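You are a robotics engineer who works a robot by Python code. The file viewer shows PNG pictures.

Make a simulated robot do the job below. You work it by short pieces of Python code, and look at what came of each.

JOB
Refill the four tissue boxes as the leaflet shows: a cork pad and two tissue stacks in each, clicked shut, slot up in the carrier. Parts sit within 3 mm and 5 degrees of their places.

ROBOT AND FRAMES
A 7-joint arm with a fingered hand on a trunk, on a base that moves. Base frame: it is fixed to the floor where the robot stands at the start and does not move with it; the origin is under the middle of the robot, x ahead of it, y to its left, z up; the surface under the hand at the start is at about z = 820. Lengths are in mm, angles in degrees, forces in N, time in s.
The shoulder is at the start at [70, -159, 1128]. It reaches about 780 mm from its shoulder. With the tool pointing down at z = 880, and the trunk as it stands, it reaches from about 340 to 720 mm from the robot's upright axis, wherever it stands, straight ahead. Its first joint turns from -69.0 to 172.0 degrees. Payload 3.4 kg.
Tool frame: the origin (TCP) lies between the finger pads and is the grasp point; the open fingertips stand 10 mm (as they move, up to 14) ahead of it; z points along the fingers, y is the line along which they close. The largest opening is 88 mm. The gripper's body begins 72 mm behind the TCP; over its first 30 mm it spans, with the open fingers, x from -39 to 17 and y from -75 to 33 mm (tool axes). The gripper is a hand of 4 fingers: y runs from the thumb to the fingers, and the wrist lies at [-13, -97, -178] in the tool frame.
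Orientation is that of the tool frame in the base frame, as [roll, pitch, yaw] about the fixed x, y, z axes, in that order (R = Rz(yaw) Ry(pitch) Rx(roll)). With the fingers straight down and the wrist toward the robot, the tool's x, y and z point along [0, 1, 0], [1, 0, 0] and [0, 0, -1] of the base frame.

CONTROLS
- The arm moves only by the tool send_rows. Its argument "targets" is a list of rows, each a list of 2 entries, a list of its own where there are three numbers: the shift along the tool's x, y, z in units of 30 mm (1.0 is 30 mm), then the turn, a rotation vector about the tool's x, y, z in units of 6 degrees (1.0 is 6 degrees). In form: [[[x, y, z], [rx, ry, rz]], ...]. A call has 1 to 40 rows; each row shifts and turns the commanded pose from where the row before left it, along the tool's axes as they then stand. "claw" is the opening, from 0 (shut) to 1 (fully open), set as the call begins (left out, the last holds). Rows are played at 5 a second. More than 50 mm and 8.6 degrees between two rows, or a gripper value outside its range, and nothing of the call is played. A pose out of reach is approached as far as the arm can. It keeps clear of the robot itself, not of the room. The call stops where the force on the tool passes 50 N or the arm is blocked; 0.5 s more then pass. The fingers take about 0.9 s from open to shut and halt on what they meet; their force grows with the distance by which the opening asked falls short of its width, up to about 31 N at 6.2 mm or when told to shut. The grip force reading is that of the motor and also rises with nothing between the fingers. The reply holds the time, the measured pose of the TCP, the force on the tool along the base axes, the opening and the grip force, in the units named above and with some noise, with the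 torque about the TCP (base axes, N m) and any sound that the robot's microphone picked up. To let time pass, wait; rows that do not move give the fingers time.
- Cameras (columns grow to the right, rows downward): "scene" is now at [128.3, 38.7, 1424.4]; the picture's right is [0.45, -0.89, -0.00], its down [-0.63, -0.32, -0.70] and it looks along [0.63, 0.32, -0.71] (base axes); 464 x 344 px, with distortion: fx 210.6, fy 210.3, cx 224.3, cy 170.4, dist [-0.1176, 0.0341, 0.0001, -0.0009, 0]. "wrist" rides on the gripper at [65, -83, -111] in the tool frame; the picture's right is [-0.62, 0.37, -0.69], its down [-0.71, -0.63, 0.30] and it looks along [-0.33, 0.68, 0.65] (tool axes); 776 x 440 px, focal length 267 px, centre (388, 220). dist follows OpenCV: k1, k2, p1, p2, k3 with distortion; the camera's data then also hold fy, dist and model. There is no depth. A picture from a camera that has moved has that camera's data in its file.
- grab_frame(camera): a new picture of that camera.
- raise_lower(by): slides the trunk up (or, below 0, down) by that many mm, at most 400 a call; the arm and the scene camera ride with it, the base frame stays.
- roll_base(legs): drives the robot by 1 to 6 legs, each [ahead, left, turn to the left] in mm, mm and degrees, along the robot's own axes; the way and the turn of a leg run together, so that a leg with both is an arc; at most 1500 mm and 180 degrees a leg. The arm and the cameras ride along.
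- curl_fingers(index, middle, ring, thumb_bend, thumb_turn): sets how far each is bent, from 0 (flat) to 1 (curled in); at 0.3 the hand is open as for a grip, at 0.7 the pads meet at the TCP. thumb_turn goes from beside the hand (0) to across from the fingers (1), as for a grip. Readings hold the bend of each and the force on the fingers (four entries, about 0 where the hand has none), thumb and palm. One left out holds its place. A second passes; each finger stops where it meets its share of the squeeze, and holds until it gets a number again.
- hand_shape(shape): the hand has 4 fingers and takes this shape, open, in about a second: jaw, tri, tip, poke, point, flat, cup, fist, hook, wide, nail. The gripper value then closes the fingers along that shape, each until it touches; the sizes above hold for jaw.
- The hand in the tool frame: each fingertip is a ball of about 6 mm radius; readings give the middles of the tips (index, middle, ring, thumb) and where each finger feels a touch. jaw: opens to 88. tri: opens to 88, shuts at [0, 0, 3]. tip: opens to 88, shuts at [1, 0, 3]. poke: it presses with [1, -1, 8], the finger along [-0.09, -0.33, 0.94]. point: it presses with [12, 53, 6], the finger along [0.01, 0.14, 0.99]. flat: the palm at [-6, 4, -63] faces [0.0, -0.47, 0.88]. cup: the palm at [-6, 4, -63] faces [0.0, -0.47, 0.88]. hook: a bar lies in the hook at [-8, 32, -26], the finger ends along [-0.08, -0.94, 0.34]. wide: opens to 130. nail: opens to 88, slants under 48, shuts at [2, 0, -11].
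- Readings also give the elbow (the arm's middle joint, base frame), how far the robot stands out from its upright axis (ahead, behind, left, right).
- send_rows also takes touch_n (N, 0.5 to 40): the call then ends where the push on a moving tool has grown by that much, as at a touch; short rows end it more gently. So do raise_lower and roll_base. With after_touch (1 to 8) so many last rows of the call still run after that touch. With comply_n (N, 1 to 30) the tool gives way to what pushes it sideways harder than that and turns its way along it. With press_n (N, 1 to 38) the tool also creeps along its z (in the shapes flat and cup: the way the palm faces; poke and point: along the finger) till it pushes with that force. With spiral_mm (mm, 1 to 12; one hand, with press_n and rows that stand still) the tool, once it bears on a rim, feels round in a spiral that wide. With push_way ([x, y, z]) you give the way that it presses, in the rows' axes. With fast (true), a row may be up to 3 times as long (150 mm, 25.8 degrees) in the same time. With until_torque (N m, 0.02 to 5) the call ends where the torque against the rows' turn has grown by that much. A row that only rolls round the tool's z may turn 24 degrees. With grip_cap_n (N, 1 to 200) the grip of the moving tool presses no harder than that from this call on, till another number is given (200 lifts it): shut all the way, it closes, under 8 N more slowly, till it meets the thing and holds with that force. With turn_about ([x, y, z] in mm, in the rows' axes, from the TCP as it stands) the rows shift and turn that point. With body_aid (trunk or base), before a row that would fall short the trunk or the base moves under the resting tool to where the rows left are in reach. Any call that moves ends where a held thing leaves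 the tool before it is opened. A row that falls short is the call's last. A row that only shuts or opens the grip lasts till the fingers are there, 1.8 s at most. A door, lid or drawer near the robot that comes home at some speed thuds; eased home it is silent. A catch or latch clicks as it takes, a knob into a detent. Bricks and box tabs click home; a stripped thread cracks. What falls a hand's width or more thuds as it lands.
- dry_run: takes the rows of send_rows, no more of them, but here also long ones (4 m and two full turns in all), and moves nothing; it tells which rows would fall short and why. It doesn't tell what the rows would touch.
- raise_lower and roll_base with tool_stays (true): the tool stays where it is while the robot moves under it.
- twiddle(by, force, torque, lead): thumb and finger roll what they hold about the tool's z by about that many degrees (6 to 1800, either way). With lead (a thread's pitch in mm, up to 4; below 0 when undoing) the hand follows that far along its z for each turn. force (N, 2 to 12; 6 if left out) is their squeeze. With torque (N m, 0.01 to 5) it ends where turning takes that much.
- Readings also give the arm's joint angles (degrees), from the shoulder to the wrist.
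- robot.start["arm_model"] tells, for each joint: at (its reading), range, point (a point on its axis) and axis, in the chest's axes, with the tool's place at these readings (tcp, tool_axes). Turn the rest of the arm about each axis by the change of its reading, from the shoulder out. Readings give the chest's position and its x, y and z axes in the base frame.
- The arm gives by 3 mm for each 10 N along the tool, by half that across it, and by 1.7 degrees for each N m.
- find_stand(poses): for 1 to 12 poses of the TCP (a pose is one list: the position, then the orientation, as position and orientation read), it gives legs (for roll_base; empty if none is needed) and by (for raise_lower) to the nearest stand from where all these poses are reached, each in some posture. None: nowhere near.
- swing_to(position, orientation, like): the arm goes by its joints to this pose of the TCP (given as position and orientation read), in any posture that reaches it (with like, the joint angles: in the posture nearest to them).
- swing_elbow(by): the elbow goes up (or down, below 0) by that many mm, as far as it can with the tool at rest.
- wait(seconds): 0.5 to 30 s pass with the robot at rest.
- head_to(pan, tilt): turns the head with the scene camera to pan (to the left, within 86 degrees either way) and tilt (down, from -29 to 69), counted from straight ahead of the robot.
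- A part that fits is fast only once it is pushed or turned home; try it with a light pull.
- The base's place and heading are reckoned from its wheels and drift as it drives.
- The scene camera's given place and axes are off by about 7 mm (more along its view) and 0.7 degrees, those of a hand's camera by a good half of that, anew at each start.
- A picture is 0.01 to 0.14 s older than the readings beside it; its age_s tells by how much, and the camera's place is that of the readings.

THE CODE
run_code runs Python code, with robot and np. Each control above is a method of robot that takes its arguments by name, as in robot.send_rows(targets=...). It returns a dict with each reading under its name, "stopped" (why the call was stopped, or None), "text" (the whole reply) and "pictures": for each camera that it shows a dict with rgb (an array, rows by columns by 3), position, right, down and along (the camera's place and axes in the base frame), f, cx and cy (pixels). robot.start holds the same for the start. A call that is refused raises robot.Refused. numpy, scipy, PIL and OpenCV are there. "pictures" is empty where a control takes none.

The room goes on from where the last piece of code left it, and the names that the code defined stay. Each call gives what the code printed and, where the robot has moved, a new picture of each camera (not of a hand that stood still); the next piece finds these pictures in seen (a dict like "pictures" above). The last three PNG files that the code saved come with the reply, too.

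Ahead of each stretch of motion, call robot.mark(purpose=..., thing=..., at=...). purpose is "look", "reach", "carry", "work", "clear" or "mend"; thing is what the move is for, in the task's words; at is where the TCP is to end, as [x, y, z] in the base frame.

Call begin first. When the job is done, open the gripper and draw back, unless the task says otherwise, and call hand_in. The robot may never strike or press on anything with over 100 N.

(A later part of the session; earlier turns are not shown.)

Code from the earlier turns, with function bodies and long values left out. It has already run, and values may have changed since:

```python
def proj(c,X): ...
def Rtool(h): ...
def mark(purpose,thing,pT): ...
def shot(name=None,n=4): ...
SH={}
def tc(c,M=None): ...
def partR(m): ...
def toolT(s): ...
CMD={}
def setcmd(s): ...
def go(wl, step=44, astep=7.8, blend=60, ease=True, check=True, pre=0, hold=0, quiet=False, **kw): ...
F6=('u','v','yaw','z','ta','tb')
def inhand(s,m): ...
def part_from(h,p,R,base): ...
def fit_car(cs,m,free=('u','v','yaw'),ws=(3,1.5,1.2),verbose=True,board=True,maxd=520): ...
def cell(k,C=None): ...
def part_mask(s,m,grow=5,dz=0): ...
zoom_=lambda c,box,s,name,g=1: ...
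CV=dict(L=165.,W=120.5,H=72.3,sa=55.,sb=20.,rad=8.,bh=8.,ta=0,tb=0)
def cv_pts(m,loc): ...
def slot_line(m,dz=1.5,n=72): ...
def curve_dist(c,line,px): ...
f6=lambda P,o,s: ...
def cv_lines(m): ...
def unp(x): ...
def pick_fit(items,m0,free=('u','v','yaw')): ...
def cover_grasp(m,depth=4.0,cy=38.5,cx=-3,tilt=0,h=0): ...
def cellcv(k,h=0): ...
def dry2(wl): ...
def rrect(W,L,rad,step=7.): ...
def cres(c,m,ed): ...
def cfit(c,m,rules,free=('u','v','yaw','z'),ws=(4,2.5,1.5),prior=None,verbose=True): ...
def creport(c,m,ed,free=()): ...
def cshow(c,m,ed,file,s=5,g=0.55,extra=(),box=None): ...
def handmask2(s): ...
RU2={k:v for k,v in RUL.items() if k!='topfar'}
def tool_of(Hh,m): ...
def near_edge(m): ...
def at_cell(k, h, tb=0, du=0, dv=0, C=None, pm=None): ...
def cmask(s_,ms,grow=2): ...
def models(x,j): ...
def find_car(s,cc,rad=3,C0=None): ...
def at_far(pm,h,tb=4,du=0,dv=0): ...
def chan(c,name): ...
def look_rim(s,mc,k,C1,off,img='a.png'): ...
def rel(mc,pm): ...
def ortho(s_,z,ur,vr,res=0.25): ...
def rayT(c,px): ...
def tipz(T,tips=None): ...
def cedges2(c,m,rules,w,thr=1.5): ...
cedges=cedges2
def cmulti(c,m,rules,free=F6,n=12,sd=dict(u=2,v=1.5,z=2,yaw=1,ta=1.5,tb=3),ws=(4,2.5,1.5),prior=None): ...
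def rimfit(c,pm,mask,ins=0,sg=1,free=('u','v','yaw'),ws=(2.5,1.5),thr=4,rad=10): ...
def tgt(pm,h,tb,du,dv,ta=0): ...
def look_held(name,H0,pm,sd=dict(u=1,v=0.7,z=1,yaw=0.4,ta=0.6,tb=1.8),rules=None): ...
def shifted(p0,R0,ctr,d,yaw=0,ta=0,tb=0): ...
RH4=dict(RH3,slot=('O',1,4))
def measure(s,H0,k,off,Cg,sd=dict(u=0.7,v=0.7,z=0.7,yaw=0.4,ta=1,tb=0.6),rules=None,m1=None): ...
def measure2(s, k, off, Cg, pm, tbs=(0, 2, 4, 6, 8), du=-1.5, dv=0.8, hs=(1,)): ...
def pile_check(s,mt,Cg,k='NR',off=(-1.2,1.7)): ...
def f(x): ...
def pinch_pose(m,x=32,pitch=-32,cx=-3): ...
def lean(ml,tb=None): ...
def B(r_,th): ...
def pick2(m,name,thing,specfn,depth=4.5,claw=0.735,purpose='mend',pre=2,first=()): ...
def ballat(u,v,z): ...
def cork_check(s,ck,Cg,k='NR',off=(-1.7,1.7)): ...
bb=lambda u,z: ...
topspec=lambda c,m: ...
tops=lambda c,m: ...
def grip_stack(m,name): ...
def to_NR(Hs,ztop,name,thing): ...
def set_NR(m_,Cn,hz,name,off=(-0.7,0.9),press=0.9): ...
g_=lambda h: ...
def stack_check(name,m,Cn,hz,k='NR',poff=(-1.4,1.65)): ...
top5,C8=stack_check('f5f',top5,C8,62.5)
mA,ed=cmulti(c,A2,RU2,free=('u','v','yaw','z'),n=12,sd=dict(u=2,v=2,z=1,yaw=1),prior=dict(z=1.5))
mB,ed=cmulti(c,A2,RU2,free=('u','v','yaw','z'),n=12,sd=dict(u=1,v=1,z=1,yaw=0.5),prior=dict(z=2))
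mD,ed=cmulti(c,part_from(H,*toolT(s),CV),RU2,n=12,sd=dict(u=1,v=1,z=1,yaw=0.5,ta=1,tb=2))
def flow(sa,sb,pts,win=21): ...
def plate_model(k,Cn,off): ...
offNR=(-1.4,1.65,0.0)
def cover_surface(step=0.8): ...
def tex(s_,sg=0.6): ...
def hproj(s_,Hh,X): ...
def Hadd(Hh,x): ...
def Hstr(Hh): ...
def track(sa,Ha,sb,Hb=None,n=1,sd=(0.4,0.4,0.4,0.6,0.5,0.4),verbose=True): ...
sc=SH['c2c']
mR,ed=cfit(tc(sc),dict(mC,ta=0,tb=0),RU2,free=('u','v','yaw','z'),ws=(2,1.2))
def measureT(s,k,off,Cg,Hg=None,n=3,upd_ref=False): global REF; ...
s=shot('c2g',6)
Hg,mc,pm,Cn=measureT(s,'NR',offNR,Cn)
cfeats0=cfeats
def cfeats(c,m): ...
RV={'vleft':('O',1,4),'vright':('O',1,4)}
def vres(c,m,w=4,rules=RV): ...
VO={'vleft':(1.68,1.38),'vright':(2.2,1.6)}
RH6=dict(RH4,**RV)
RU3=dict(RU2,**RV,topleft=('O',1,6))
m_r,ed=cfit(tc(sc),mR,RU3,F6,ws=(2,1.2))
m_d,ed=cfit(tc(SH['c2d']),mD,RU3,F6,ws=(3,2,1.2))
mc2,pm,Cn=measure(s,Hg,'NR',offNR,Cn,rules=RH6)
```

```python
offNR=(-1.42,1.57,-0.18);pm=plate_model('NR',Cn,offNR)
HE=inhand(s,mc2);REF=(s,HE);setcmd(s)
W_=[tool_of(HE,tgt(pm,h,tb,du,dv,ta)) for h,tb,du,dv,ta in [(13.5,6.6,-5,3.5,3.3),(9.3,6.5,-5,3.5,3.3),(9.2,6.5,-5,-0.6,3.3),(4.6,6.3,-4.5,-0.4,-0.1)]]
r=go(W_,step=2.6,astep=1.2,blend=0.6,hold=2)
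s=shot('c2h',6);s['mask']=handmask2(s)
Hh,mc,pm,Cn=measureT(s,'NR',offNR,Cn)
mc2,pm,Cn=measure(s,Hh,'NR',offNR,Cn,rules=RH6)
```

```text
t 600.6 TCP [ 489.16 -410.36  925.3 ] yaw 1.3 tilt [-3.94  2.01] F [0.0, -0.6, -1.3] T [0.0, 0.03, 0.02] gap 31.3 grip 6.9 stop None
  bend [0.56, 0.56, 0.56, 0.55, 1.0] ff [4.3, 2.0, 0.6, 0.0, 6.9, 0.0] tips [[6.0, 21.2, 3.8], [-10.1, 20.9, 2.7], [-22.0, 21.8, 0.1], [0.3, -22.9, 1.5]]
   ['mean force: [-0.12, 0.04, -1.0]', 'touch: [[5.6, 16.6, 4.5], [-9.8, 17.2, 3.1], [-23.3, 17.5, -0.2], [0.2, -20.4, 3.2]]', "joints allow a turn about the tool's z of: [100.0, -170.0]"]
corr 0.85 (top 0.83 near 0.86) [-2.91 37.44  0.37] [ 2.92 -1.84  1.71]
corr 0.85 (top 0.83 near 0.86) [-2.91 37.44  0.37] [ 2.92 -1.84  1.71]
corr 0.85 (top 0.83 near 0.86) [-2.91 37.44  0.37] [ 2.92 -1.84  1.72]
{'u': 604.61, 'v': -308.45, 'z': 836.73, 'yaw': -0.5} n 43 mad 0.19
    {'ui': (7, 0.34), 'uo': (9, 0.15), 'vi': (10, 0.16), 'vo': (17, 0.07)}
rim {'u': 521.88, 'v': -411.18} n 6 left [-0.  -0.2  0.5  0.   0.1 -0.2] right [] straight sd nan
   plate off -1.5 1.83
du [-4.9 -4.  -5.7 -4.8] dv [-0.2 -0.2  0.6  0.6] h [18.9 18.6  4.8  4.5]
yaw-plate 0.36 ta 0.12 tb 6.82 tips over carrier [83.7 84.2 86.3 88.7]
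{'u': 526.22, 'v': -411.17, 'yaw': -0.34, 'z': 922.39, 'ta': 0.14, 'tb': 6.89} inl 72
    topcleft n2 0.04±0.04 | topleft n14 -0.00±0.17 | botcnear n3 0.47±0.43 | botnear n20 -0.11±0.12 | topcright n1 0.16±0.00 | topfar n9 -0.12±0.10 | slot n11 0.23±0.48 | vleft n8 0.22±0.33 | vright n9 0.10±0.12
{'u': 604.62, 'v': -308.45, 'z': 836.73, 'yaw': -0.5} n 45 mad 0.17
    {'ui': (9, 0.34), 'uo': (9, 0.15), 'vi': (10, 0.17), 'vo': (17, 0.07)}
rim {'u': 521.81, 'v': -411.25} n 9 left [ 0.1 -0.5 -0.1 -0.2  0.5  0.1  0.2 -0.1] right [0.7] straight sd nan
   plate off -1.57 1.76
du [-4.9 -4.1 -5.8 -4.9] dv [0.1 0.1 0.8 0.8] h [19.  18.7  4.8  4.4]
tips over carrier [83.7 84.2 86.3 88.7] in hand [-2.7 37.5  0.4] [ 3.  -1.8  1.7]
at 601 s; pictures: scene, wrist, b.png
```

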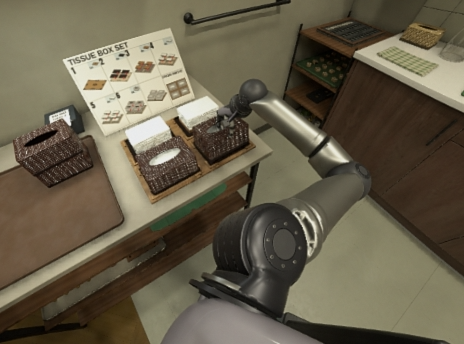

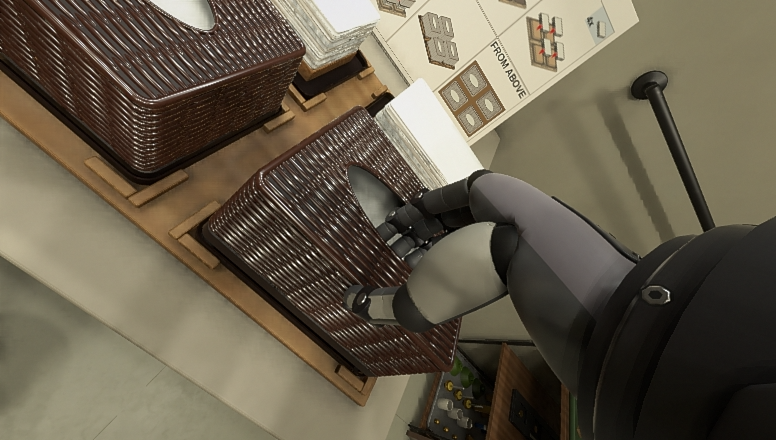

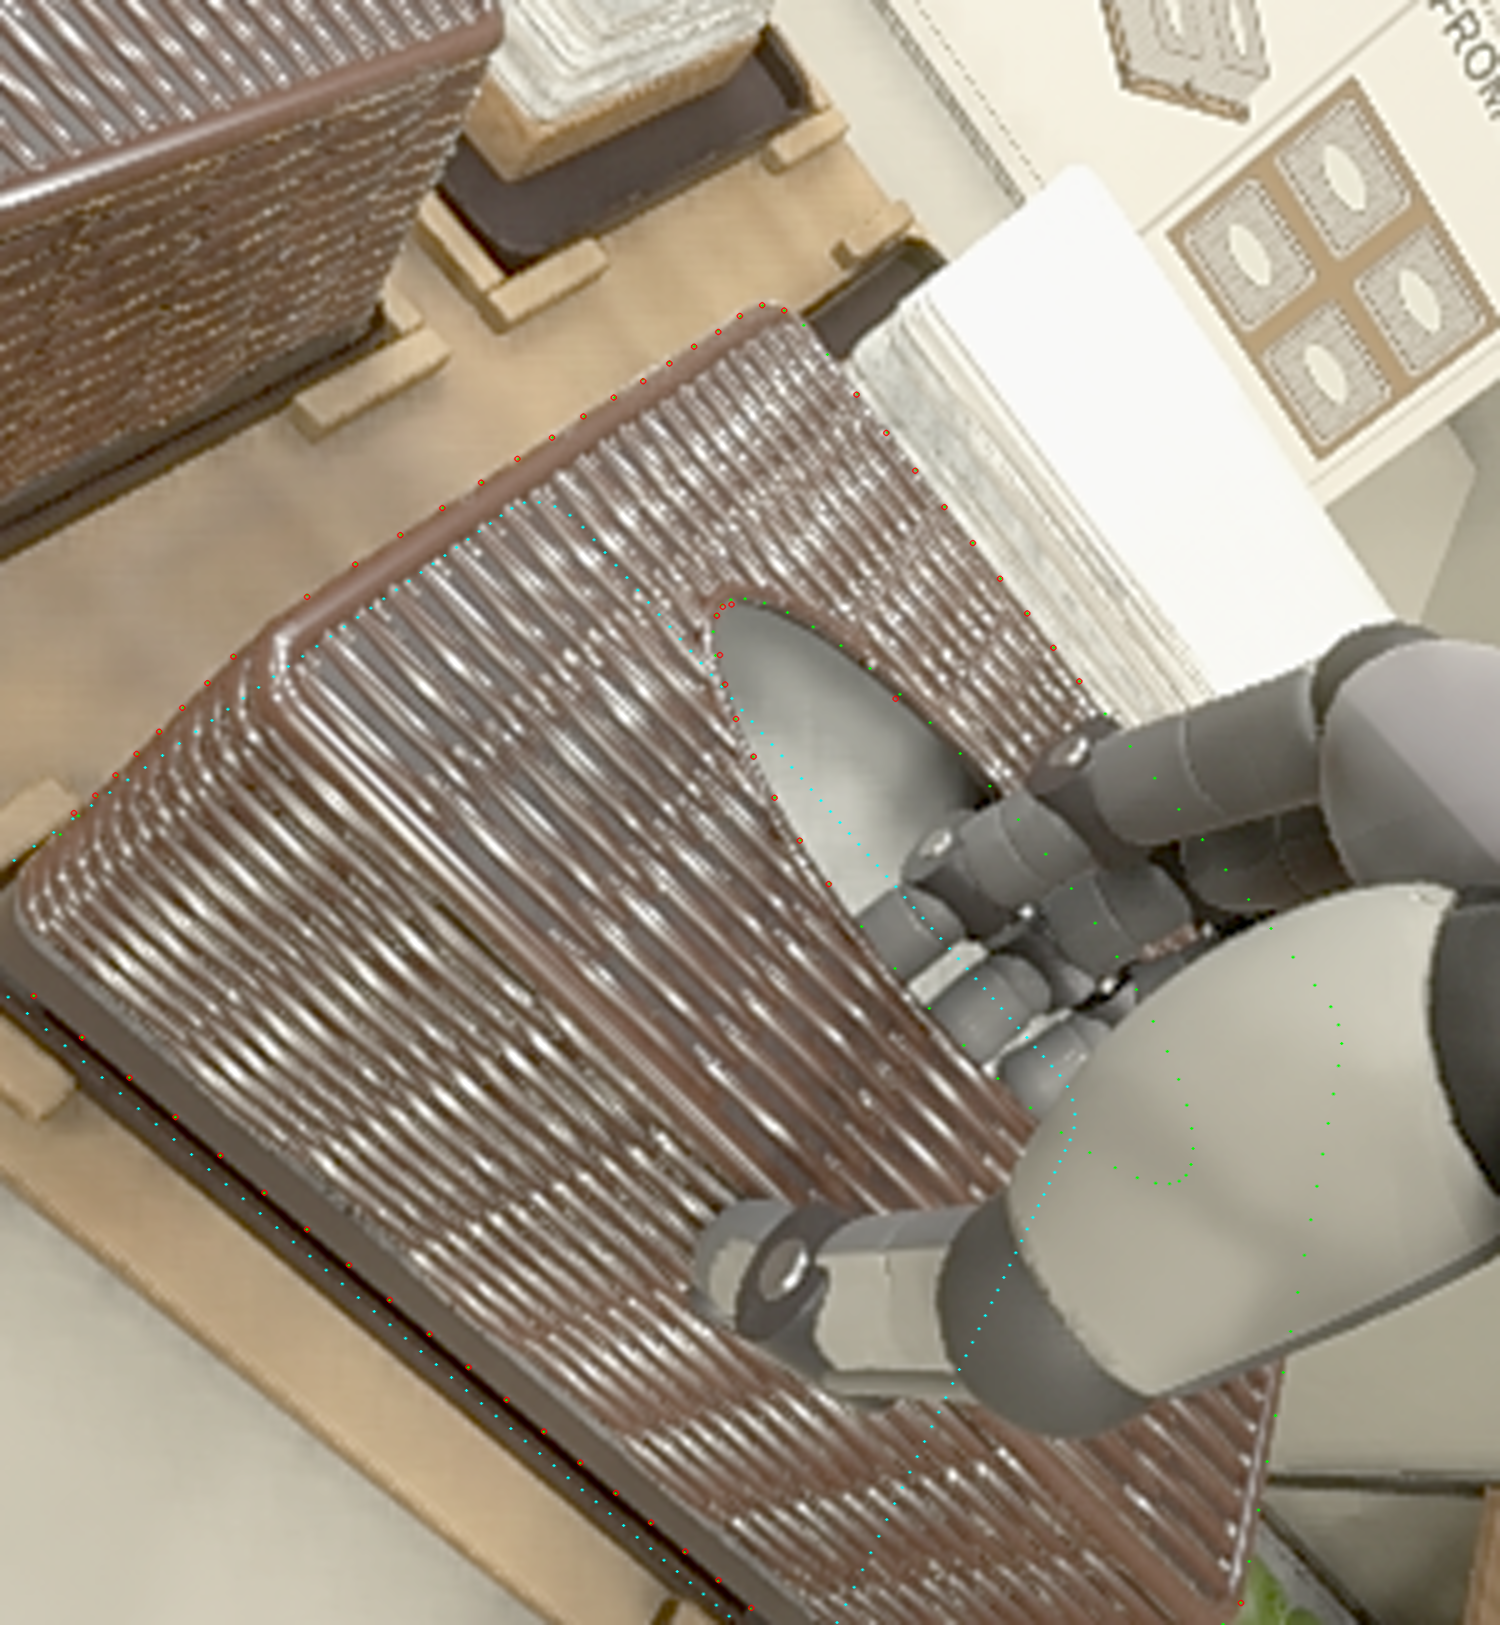

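```python
HE=inhand(s,mc2);REF=(s,HE);setcmd(s)
W_=[tool_of(HE,tgt(pm,h,tb,du,dv,ta)) for h,tb,du,dv,ta in [(4.4,6.0,0.2,1.1,0),(4.2,1.2,0.0,1.2,0)]]
r=go(W_,step=2.4,astep=1.2,blend=0.6,hold=2)
s=shot('c2i',6);s['mask']=handmask2(s)
Hh,mc,pm,Cn=measureT(s,'NR',offNR,Cn)
mc2,pm,Cn=measure(s,Hh,'NR',offNR,Cn,rules=RH6)
```

```text
t 602.7 TCP [ 485.8  -408.28  914.8 ] yaw 1.1 tilt [1.86 1.84] F [-0.2, 0.1, -1.0] T [-0.05, 0.02, -0.01] gap 32.2 grip 7.2 stop None
  bend [0.56, 0.57, 0.55, 0.55, 1.0] ff [4.3, 1.8, 0.5, 0.0, 7.1, 0.1] tips [[6.0, 21.2, 3.8], [-8.2, 20.9, 2.4], [-23.5, 22.2, -0.3], [1.2, -23.7, 0.7]]
   ['mean force: [-0.16, 0.38, -0.75]', 'touch: [[5.7, 16.7, 3.8], [-9.2, 16.7, 2.2], [-24.1, 18.1, -0.2], [-0.2, -20.1, 2.9]]', "joints allow a turn about the tool's z of: [130.0, -150.0]"]
corr 0.81 (top 0.76 near 0.84) [-2.91 37.49  0.41] [ 3.32 -2.15  2.08]
corr 0.81 (top 0.76 near 0.84) [-2.91 37.49  0.41] [ 3.32 -2.15  2.08]
corr 0.81 (top 0.76 near 0.84) [-2.93 37.49  0.42] [ 3.32 -2.15  2.07]
{'u': 605.08, 'v': -307.22, 'z': 838.55, 'yaw': -0.48} n 45 mad 0.20
    {'ui': (10, 0.05), 'uo': (9, 0.27), 'vi': (10, 0.14), 'vo': (16, 0.09)}
rim {'u': 523.92, 'v': -410.06} n 11 left [ 0.4 -0.1 -0.1  0.3 -0.2 -0.2] right [ 0.9  0.5 -0.2 -0.6 -0.7] straight sd nan
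   plate off 0.03 1.75
du [-0.  -0.4 -0.1 -0.4] dv [1.1 1.1 0.8 0.8] h [4.8 5.4 2.  2.6]
yaw-plate -0.15 ta -0.24 tb 1.37 tips over carrier [74.5 75.4 77.6 75.9]
{'u': 524.03, 'v': -408.77, 'yaw': -0.75, 'z': 916.72, 'ta': -0.41, 'tb': 1.29} inl 63
    topcleft n2 -0.48±0.43 | topleft n14 -0.08±0.14 | botcnear n2 0.45±0.26 | botnear n20 -0.08±0.11 | topcright n1 0.09±0.00 | topfar n9 -0.11±0.24 | slot n9 0.02±0.45 | vleft n7 0.42±0.24 | vright n8 0.04±0.10
{'u': 605.15, 'v': -307.16, 'z': 838.34, 'yaw': -0.48} n 47 mad 0.23
    {'ui': (11, 0.19), 'uo': (9, 0.28), 'vi': (11, 0.12), 'vo': (16, 0.07)}
rim {'u': 523.68, 'v': -410.17} n 16 left [ 0.4  0.2 -0.  -0.4 -0.4  0.3 -0.1 -0.1] right [ 0.5  0.2 -0.5 -0.8 -0.9 -1.2 -1.4] straight sd 0.00
   plate off -0.27 1.57
du [-0.1 -0.3 -0.1 -0.3] dv [1.  1.  0.8 0.8] h [4.7 5.8 2.  3.1]
tips over carrier [74.8 75.7 77.9 76.2] in hand [-2.7 37.4  0.4] [ 3.2 -2.3  2. ]
at 603 s; pictures: scene, wrist, b.png
```

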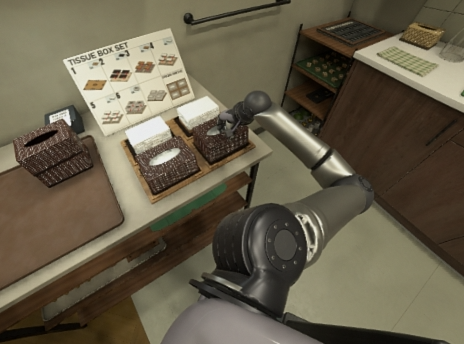

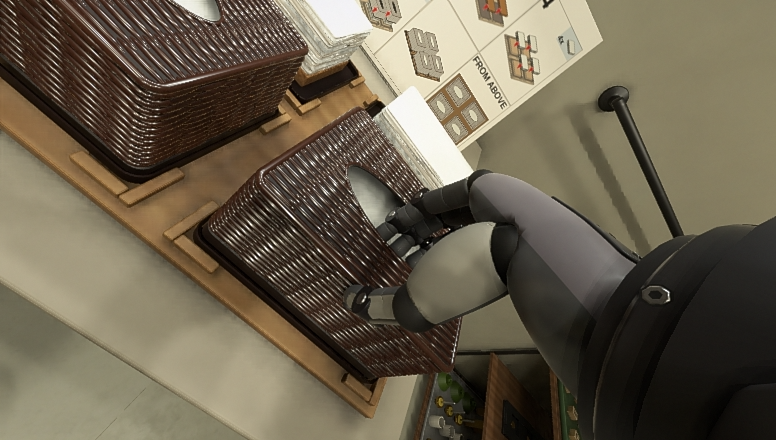

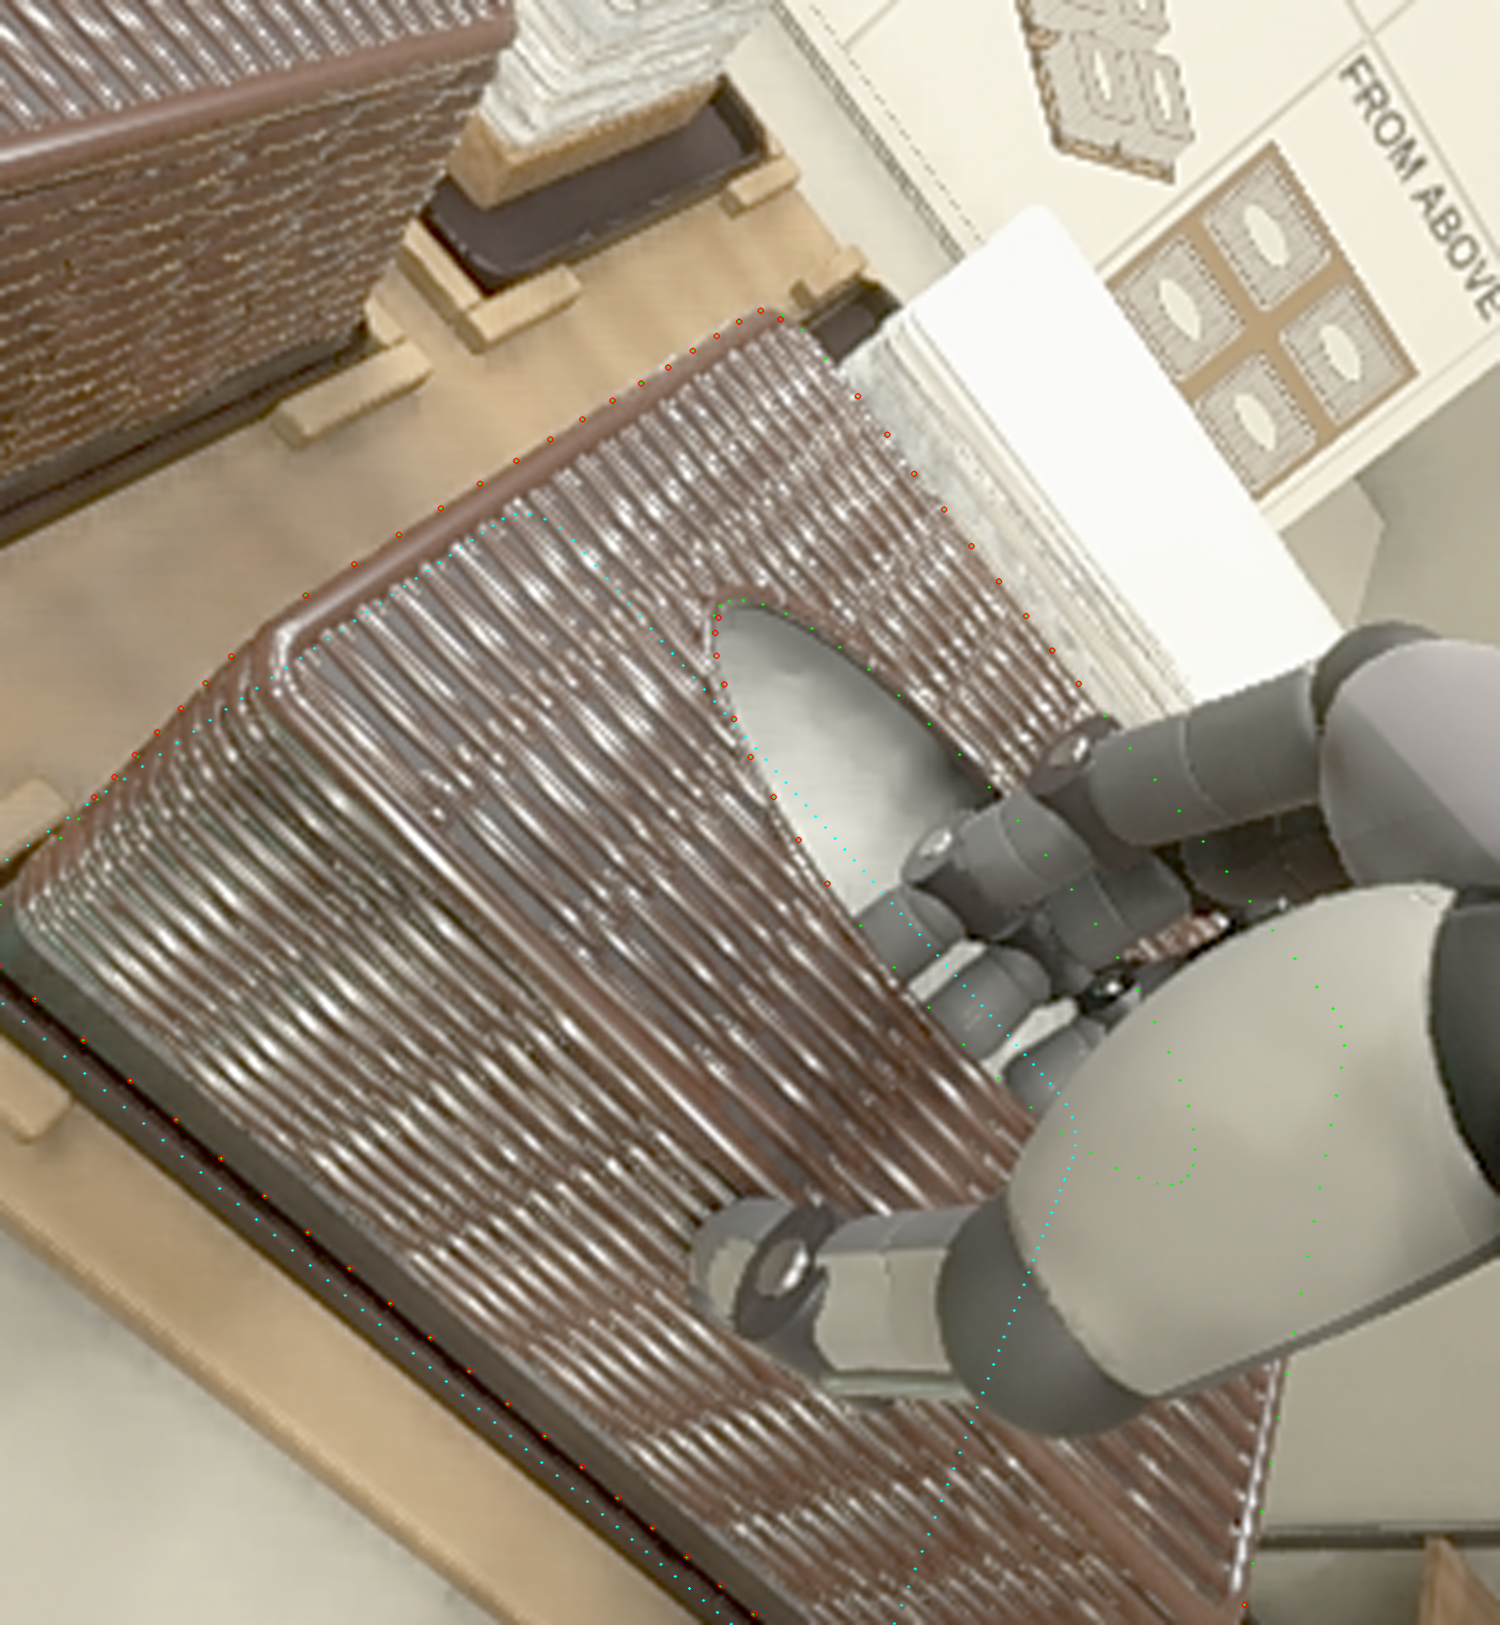

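```python
setcmd(s);p0,R0=CMD['p'].copy(),CMD['R'].copy()
mark('clear','box cover',p0+[4,0,17])
r=go([(p0+[1,0,6],R0),(p0+[4,0,17],Rtool(-0.6))],step=8,blend=3,pre=4,claw=0.41)
s=shot('c2j',6);s['mask']=handmask2(s)
mc2,pm,Cn=measure(s,None,'NR',offNR,Cn,rules=RH6,m1=tgt(pm,2.5,0,-0.5,1.0))
```

```text
t 605.7 TCP [ 490.46 -409.06  933.2 ] yaw -0.7 tilt [ 0. -0.] F [-0.3, 0.4, -0.1] T [0.0, -0.01, 0.01] gap 54.7 grip 0.1 stop None
  bend [0.45, 0.46, 0.46, 0.46, 0.99] ff [0.0, 0.1, 0.0, 0.1, 0.0, 0.1] tips [[5.0, 32.7, 4.5], [-8.8, 32.3, 2.7], [-22.8, 33.4, 0.2], [-0.2, -33.8, 2.5]]
   ["joints allow a turn about the tool's z of: [100.0, -140.0]"]
{'u': 522.07, 'v': -409.92, 'yaw': -0.77, 'z': 913.25, 'ta': -0.87, 'tb': -0.17} inl 64
    topcleft n1 0.15±0.00 | topleft n14 0.07±0.16 | botcnear n1 0.25±0.00 | botnear n20 -0.08±0.04 | topcright n2 0.64±0.16 | topfar n9 -0.31±0.20 | slot n15 0.44±0.51 | vleft n2 0.27±0.10 | vright n9 0.03±0.07
{'u': 604.67, 'v': -308.54, 'z': 838.51, 'yaw': -0.55} n 51 mad 0.13
    {'ui': (10, 0.02), 'uo': (9, 0.16), 'vi': (11, 0.1), 'vo': (21, -0.03)}
rim {'u': 523.76, 'v': -411.32} n 13 left [ 0.5  0.  -0.3 -0.  -0.5  0.3] right [ 0.4  0.5 -0.8 -0.8 -0.2 -0.3] straight sd 0.00
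   plate off 0.41 1.72
du [0.4 0.3 0.4 0.3] dv [0.4 0.4 0.3 0.3] h [-1.   1.2 -0.7  1.5]
tips over carrier [90.5 92.2 94.7 92.5] in hand [-1.7 31.7 20.2] [-0.2 -1.   0.1]
at 606 s; pictures: scene, wrist, b.png
```

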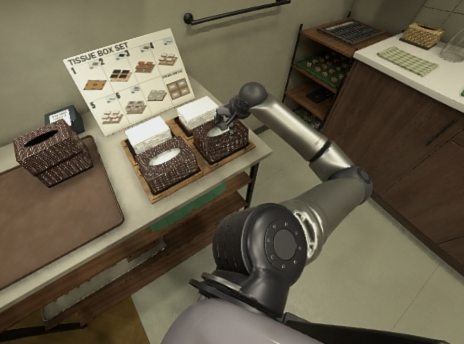

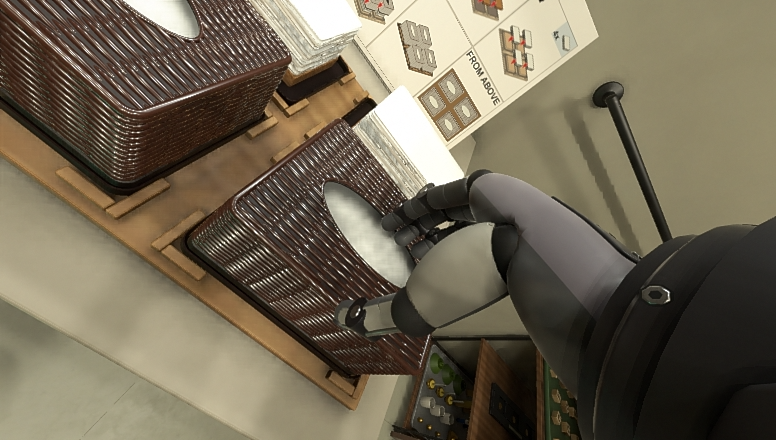

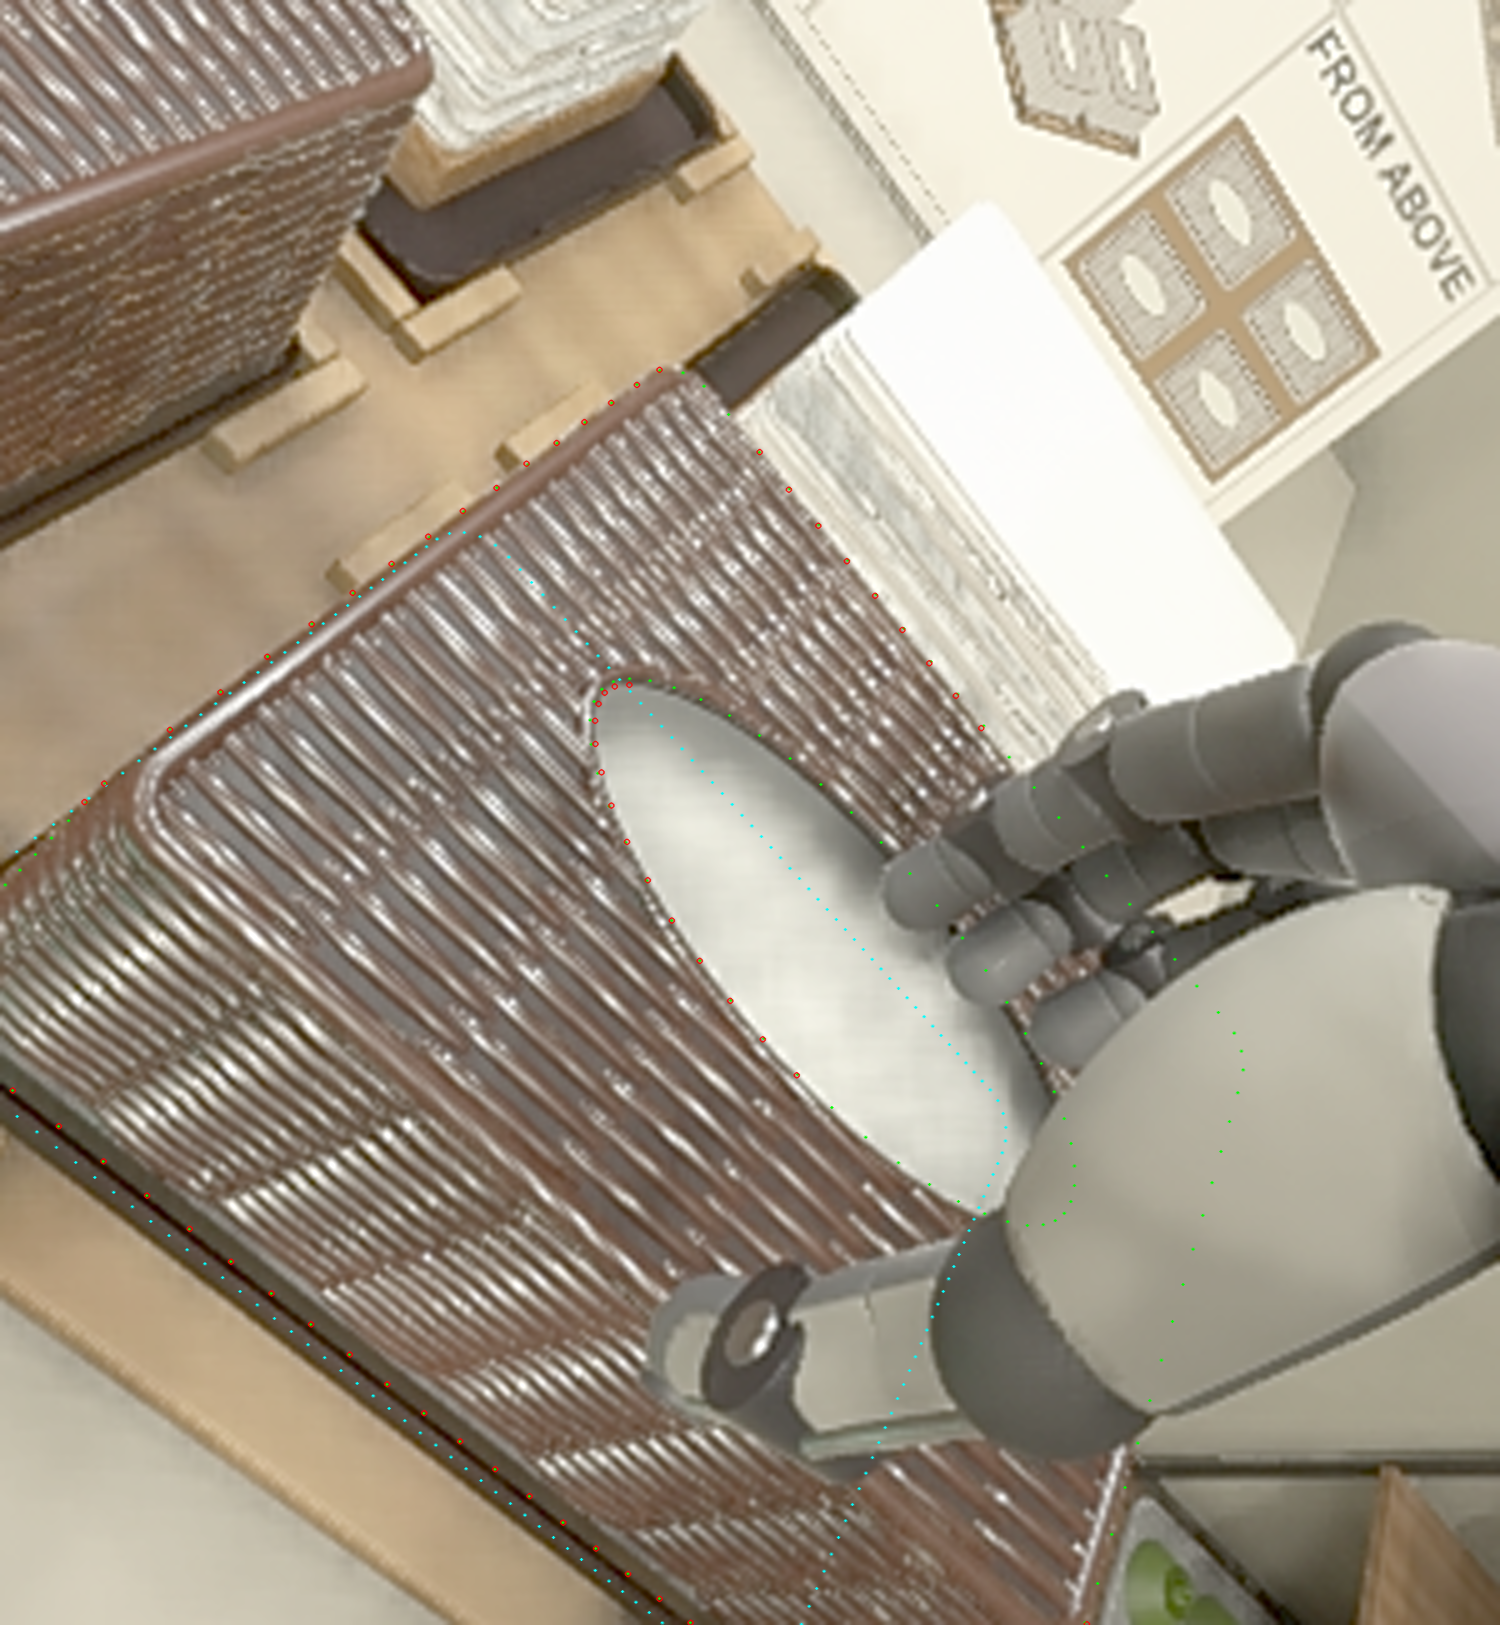

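```python
setcmd(s);ctr=np.array([mc2['u'],mc2['v']+2.5,mc2['z']]);Rp=Rtool(mc2['yaw'])
mark('work','box cover',ctr+[0,0,7])
r=go([(ctr+[0,0,18],Rp)],step=14,claw=0.6,grip_cap_n=200)
r=go([(ctr+[0,0,0],Rp)],step=2.5,ease=False,touch_n=7)
print([l for l in r['text'].split('\n') if 'heard' in l or 'stop' in l])
```

```text
t 606.9 TCP [ 522.18 -407.75  931.  ] yaw -0.7 tilt [ 0. -0.] F [0.2, 1.3, 0.2] T [0.0, -0.03, 0.01] gap 79.4 grip 0.0 stop None
  bend [0.34, 0.34, 0.35, 0.35, 0.98] ff [0.0, 0.0, 0.1, 0.0, 0.0, 0.0] tips [[5.0, 45.0, 3.6], [-8.8, 44.5, 4.1], [-22.4, 44.3, -0.2], [-0.5, -46.2, 2.7]]
   ["joints allow a turn about the tool's z of: [100.0, -170.0]"]
t 609.2 TCP [ 522.97 -408.28  918.8 ] yaw -0.6 tilt [ 0.4 -0.2] F [-0.3, -0.6, 2.3] T [-0.02, -0.12, -0.07] gap 78.4 grip 0.0 stop stopped in row 8: the force on the tool changed by as much as was asked; the commanded pose now lies on the row's line, as far along as the tool got
  bend [0.34, 0.35, 0.35, 0.35, 0.98] ff [0.0, 2.5, 0.0, 0.0, 0.0, 0.0] tips [[5.0, 45.0, 3.6], [-8.8, 44.2, 2.6], [-22.4, 44.3, -0.2], [-0.3, -45.6, 2.9]]
   ['touch: [-, [-7.2, 46.5, 9.6], -, -]', "joints allow a turn about the tool's z of: [160.0, -170.0]", 'heard: snap', "stopped in row 8: the force on the tool changed by as much as was asked; the commanded pose now lies on the row's line, as far along as the tool got"]
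['heard: snap', "stopped in row 8: the force on the tool changed by as much as was asked; the commanded pose now lies on the row's line, as far along as the tool got"]
at 609 s; pictures: scene, wrist
```

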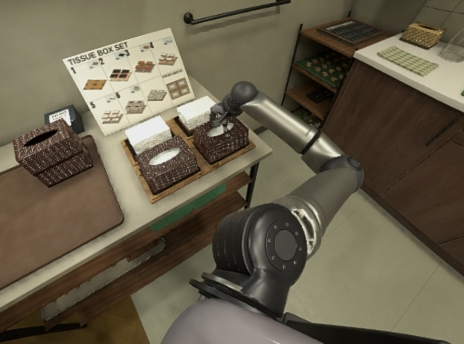

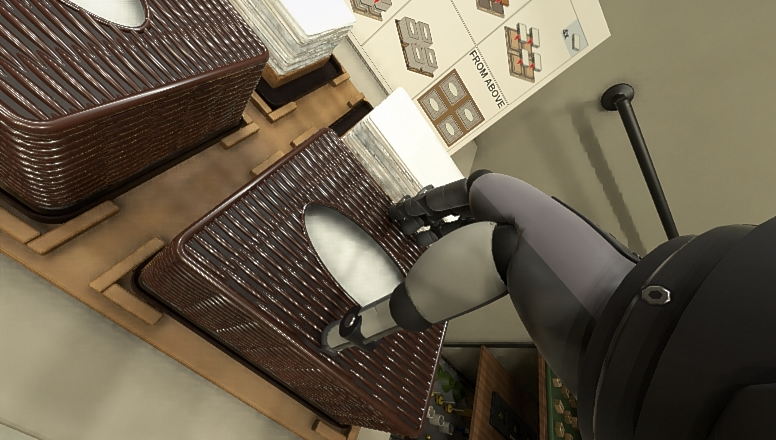

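```python
s=shot('c2k',8);s['mask']=handmask2(s)
mN,pm,Cn=measure(s,None,'NR',offNR,Cn,rules=RH4,m1=tgt(pm,0.5,0,0.3,0.5))
s1=SH['c1u'];s1['mask']=handmask2(s1);pmL=plate_model('NL',Cn,(0.9,-0.5,0))
mL,_,_=measure(s1,None,'NL',(0.9,-0.5,0),Cn,rules=RH4,m1=tgt(pmL,0.5,0,-1,1))
zoom_(s,(90,200,440,440),4,'a.png',0.5);zoom_(s1,(90,200,440,440),4,'c.png',0.5)
```

```text
{'u': 521.3, 'v': -411.39, 'yaw': -0.42, 'z': 910.24, 'ta': 0.57, 'tb': -0.31} inl 51
    topcleft n1 0.04±0.00 | topleft n8 -0.02±0.19 | botcnear n2 0.05±0.52 | botnear n20 -0.00±0.04 | topright n1 0.05±0.00 | topfar n7 0.20±0.23 | slot n19 0.11±0.51
{'u': 604.43, 'v': -307.23, 'z': 837.01, 'yaw': -0.47} n 46 mad 0.18
    {'ui': (8, 0.02), 'uo': (5, 0.19), 'vi': (12, 0.13), 'vo': (21, 0.12)}
rim {'u': 521.5, 'v': -409.47} n 37 left [-0.1 -0.8 -1.7 -2.1 -2.8] right [1.2] straight sd 0.47
   plate off -1.75 2.37
du [-0.4  0.2 -0.4  0.2] dv [-0.6 -0.6 -0.1 -0.1] h [-0.9 -2.3 -0.2 -1.7]
tips over carrier [78.9 79.9 82.7 78.9] in hand [-5.  -0.7  8.9] [ 0.2  0.7 -0.3]
{'u': 522.98, 'v': -201.38, 'yaw': -0.63, 'z': 912.21, 'ta': -0.6, 'tb': -1.32} inl 59
    topcleft n1 0.33±0.00 | topleft n10 0.02±0.23 | botcnear n1 0.12±0.00 | botnear n20 -0.01±0.07 | topcright n1 0.67±0.00 | topright n6 0.25±0.43 | topfar n7 -0.08±0.33 | slot n20 0.18±0.28
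{'u': 604.39, 'v': -308.73, 'z': 839.91, 'yaw': -0.52} n 23 mad 0.11
    {'ui': (5, 0.01), 'uo': (2, 0.0), 'vi': (5, -0.32), 'vo': (11, -0.09)}
rim {'u': 526.8, 'v': -202.44} n 11 left [ 0.7  0.1 -0.6  1.2  0.  -0.7 -1.2] right [ 0.9 -0.2 -0.3] straight sd 0.00
   plate off 1.77 0.3
du [-1.1 -1.3 -1.1 -1.4] dv [1.1 1.1 0.9 0.9] h [-4.3 -2.8 -1.6 -0.1]
tips over carrier [76.9 78.  80.8 75.7] in hand [-1.6 -2.9  7.2] [-0.1 -0.4 -0.3]
at 609 s; pictures: b.png, a.png, c.png
```

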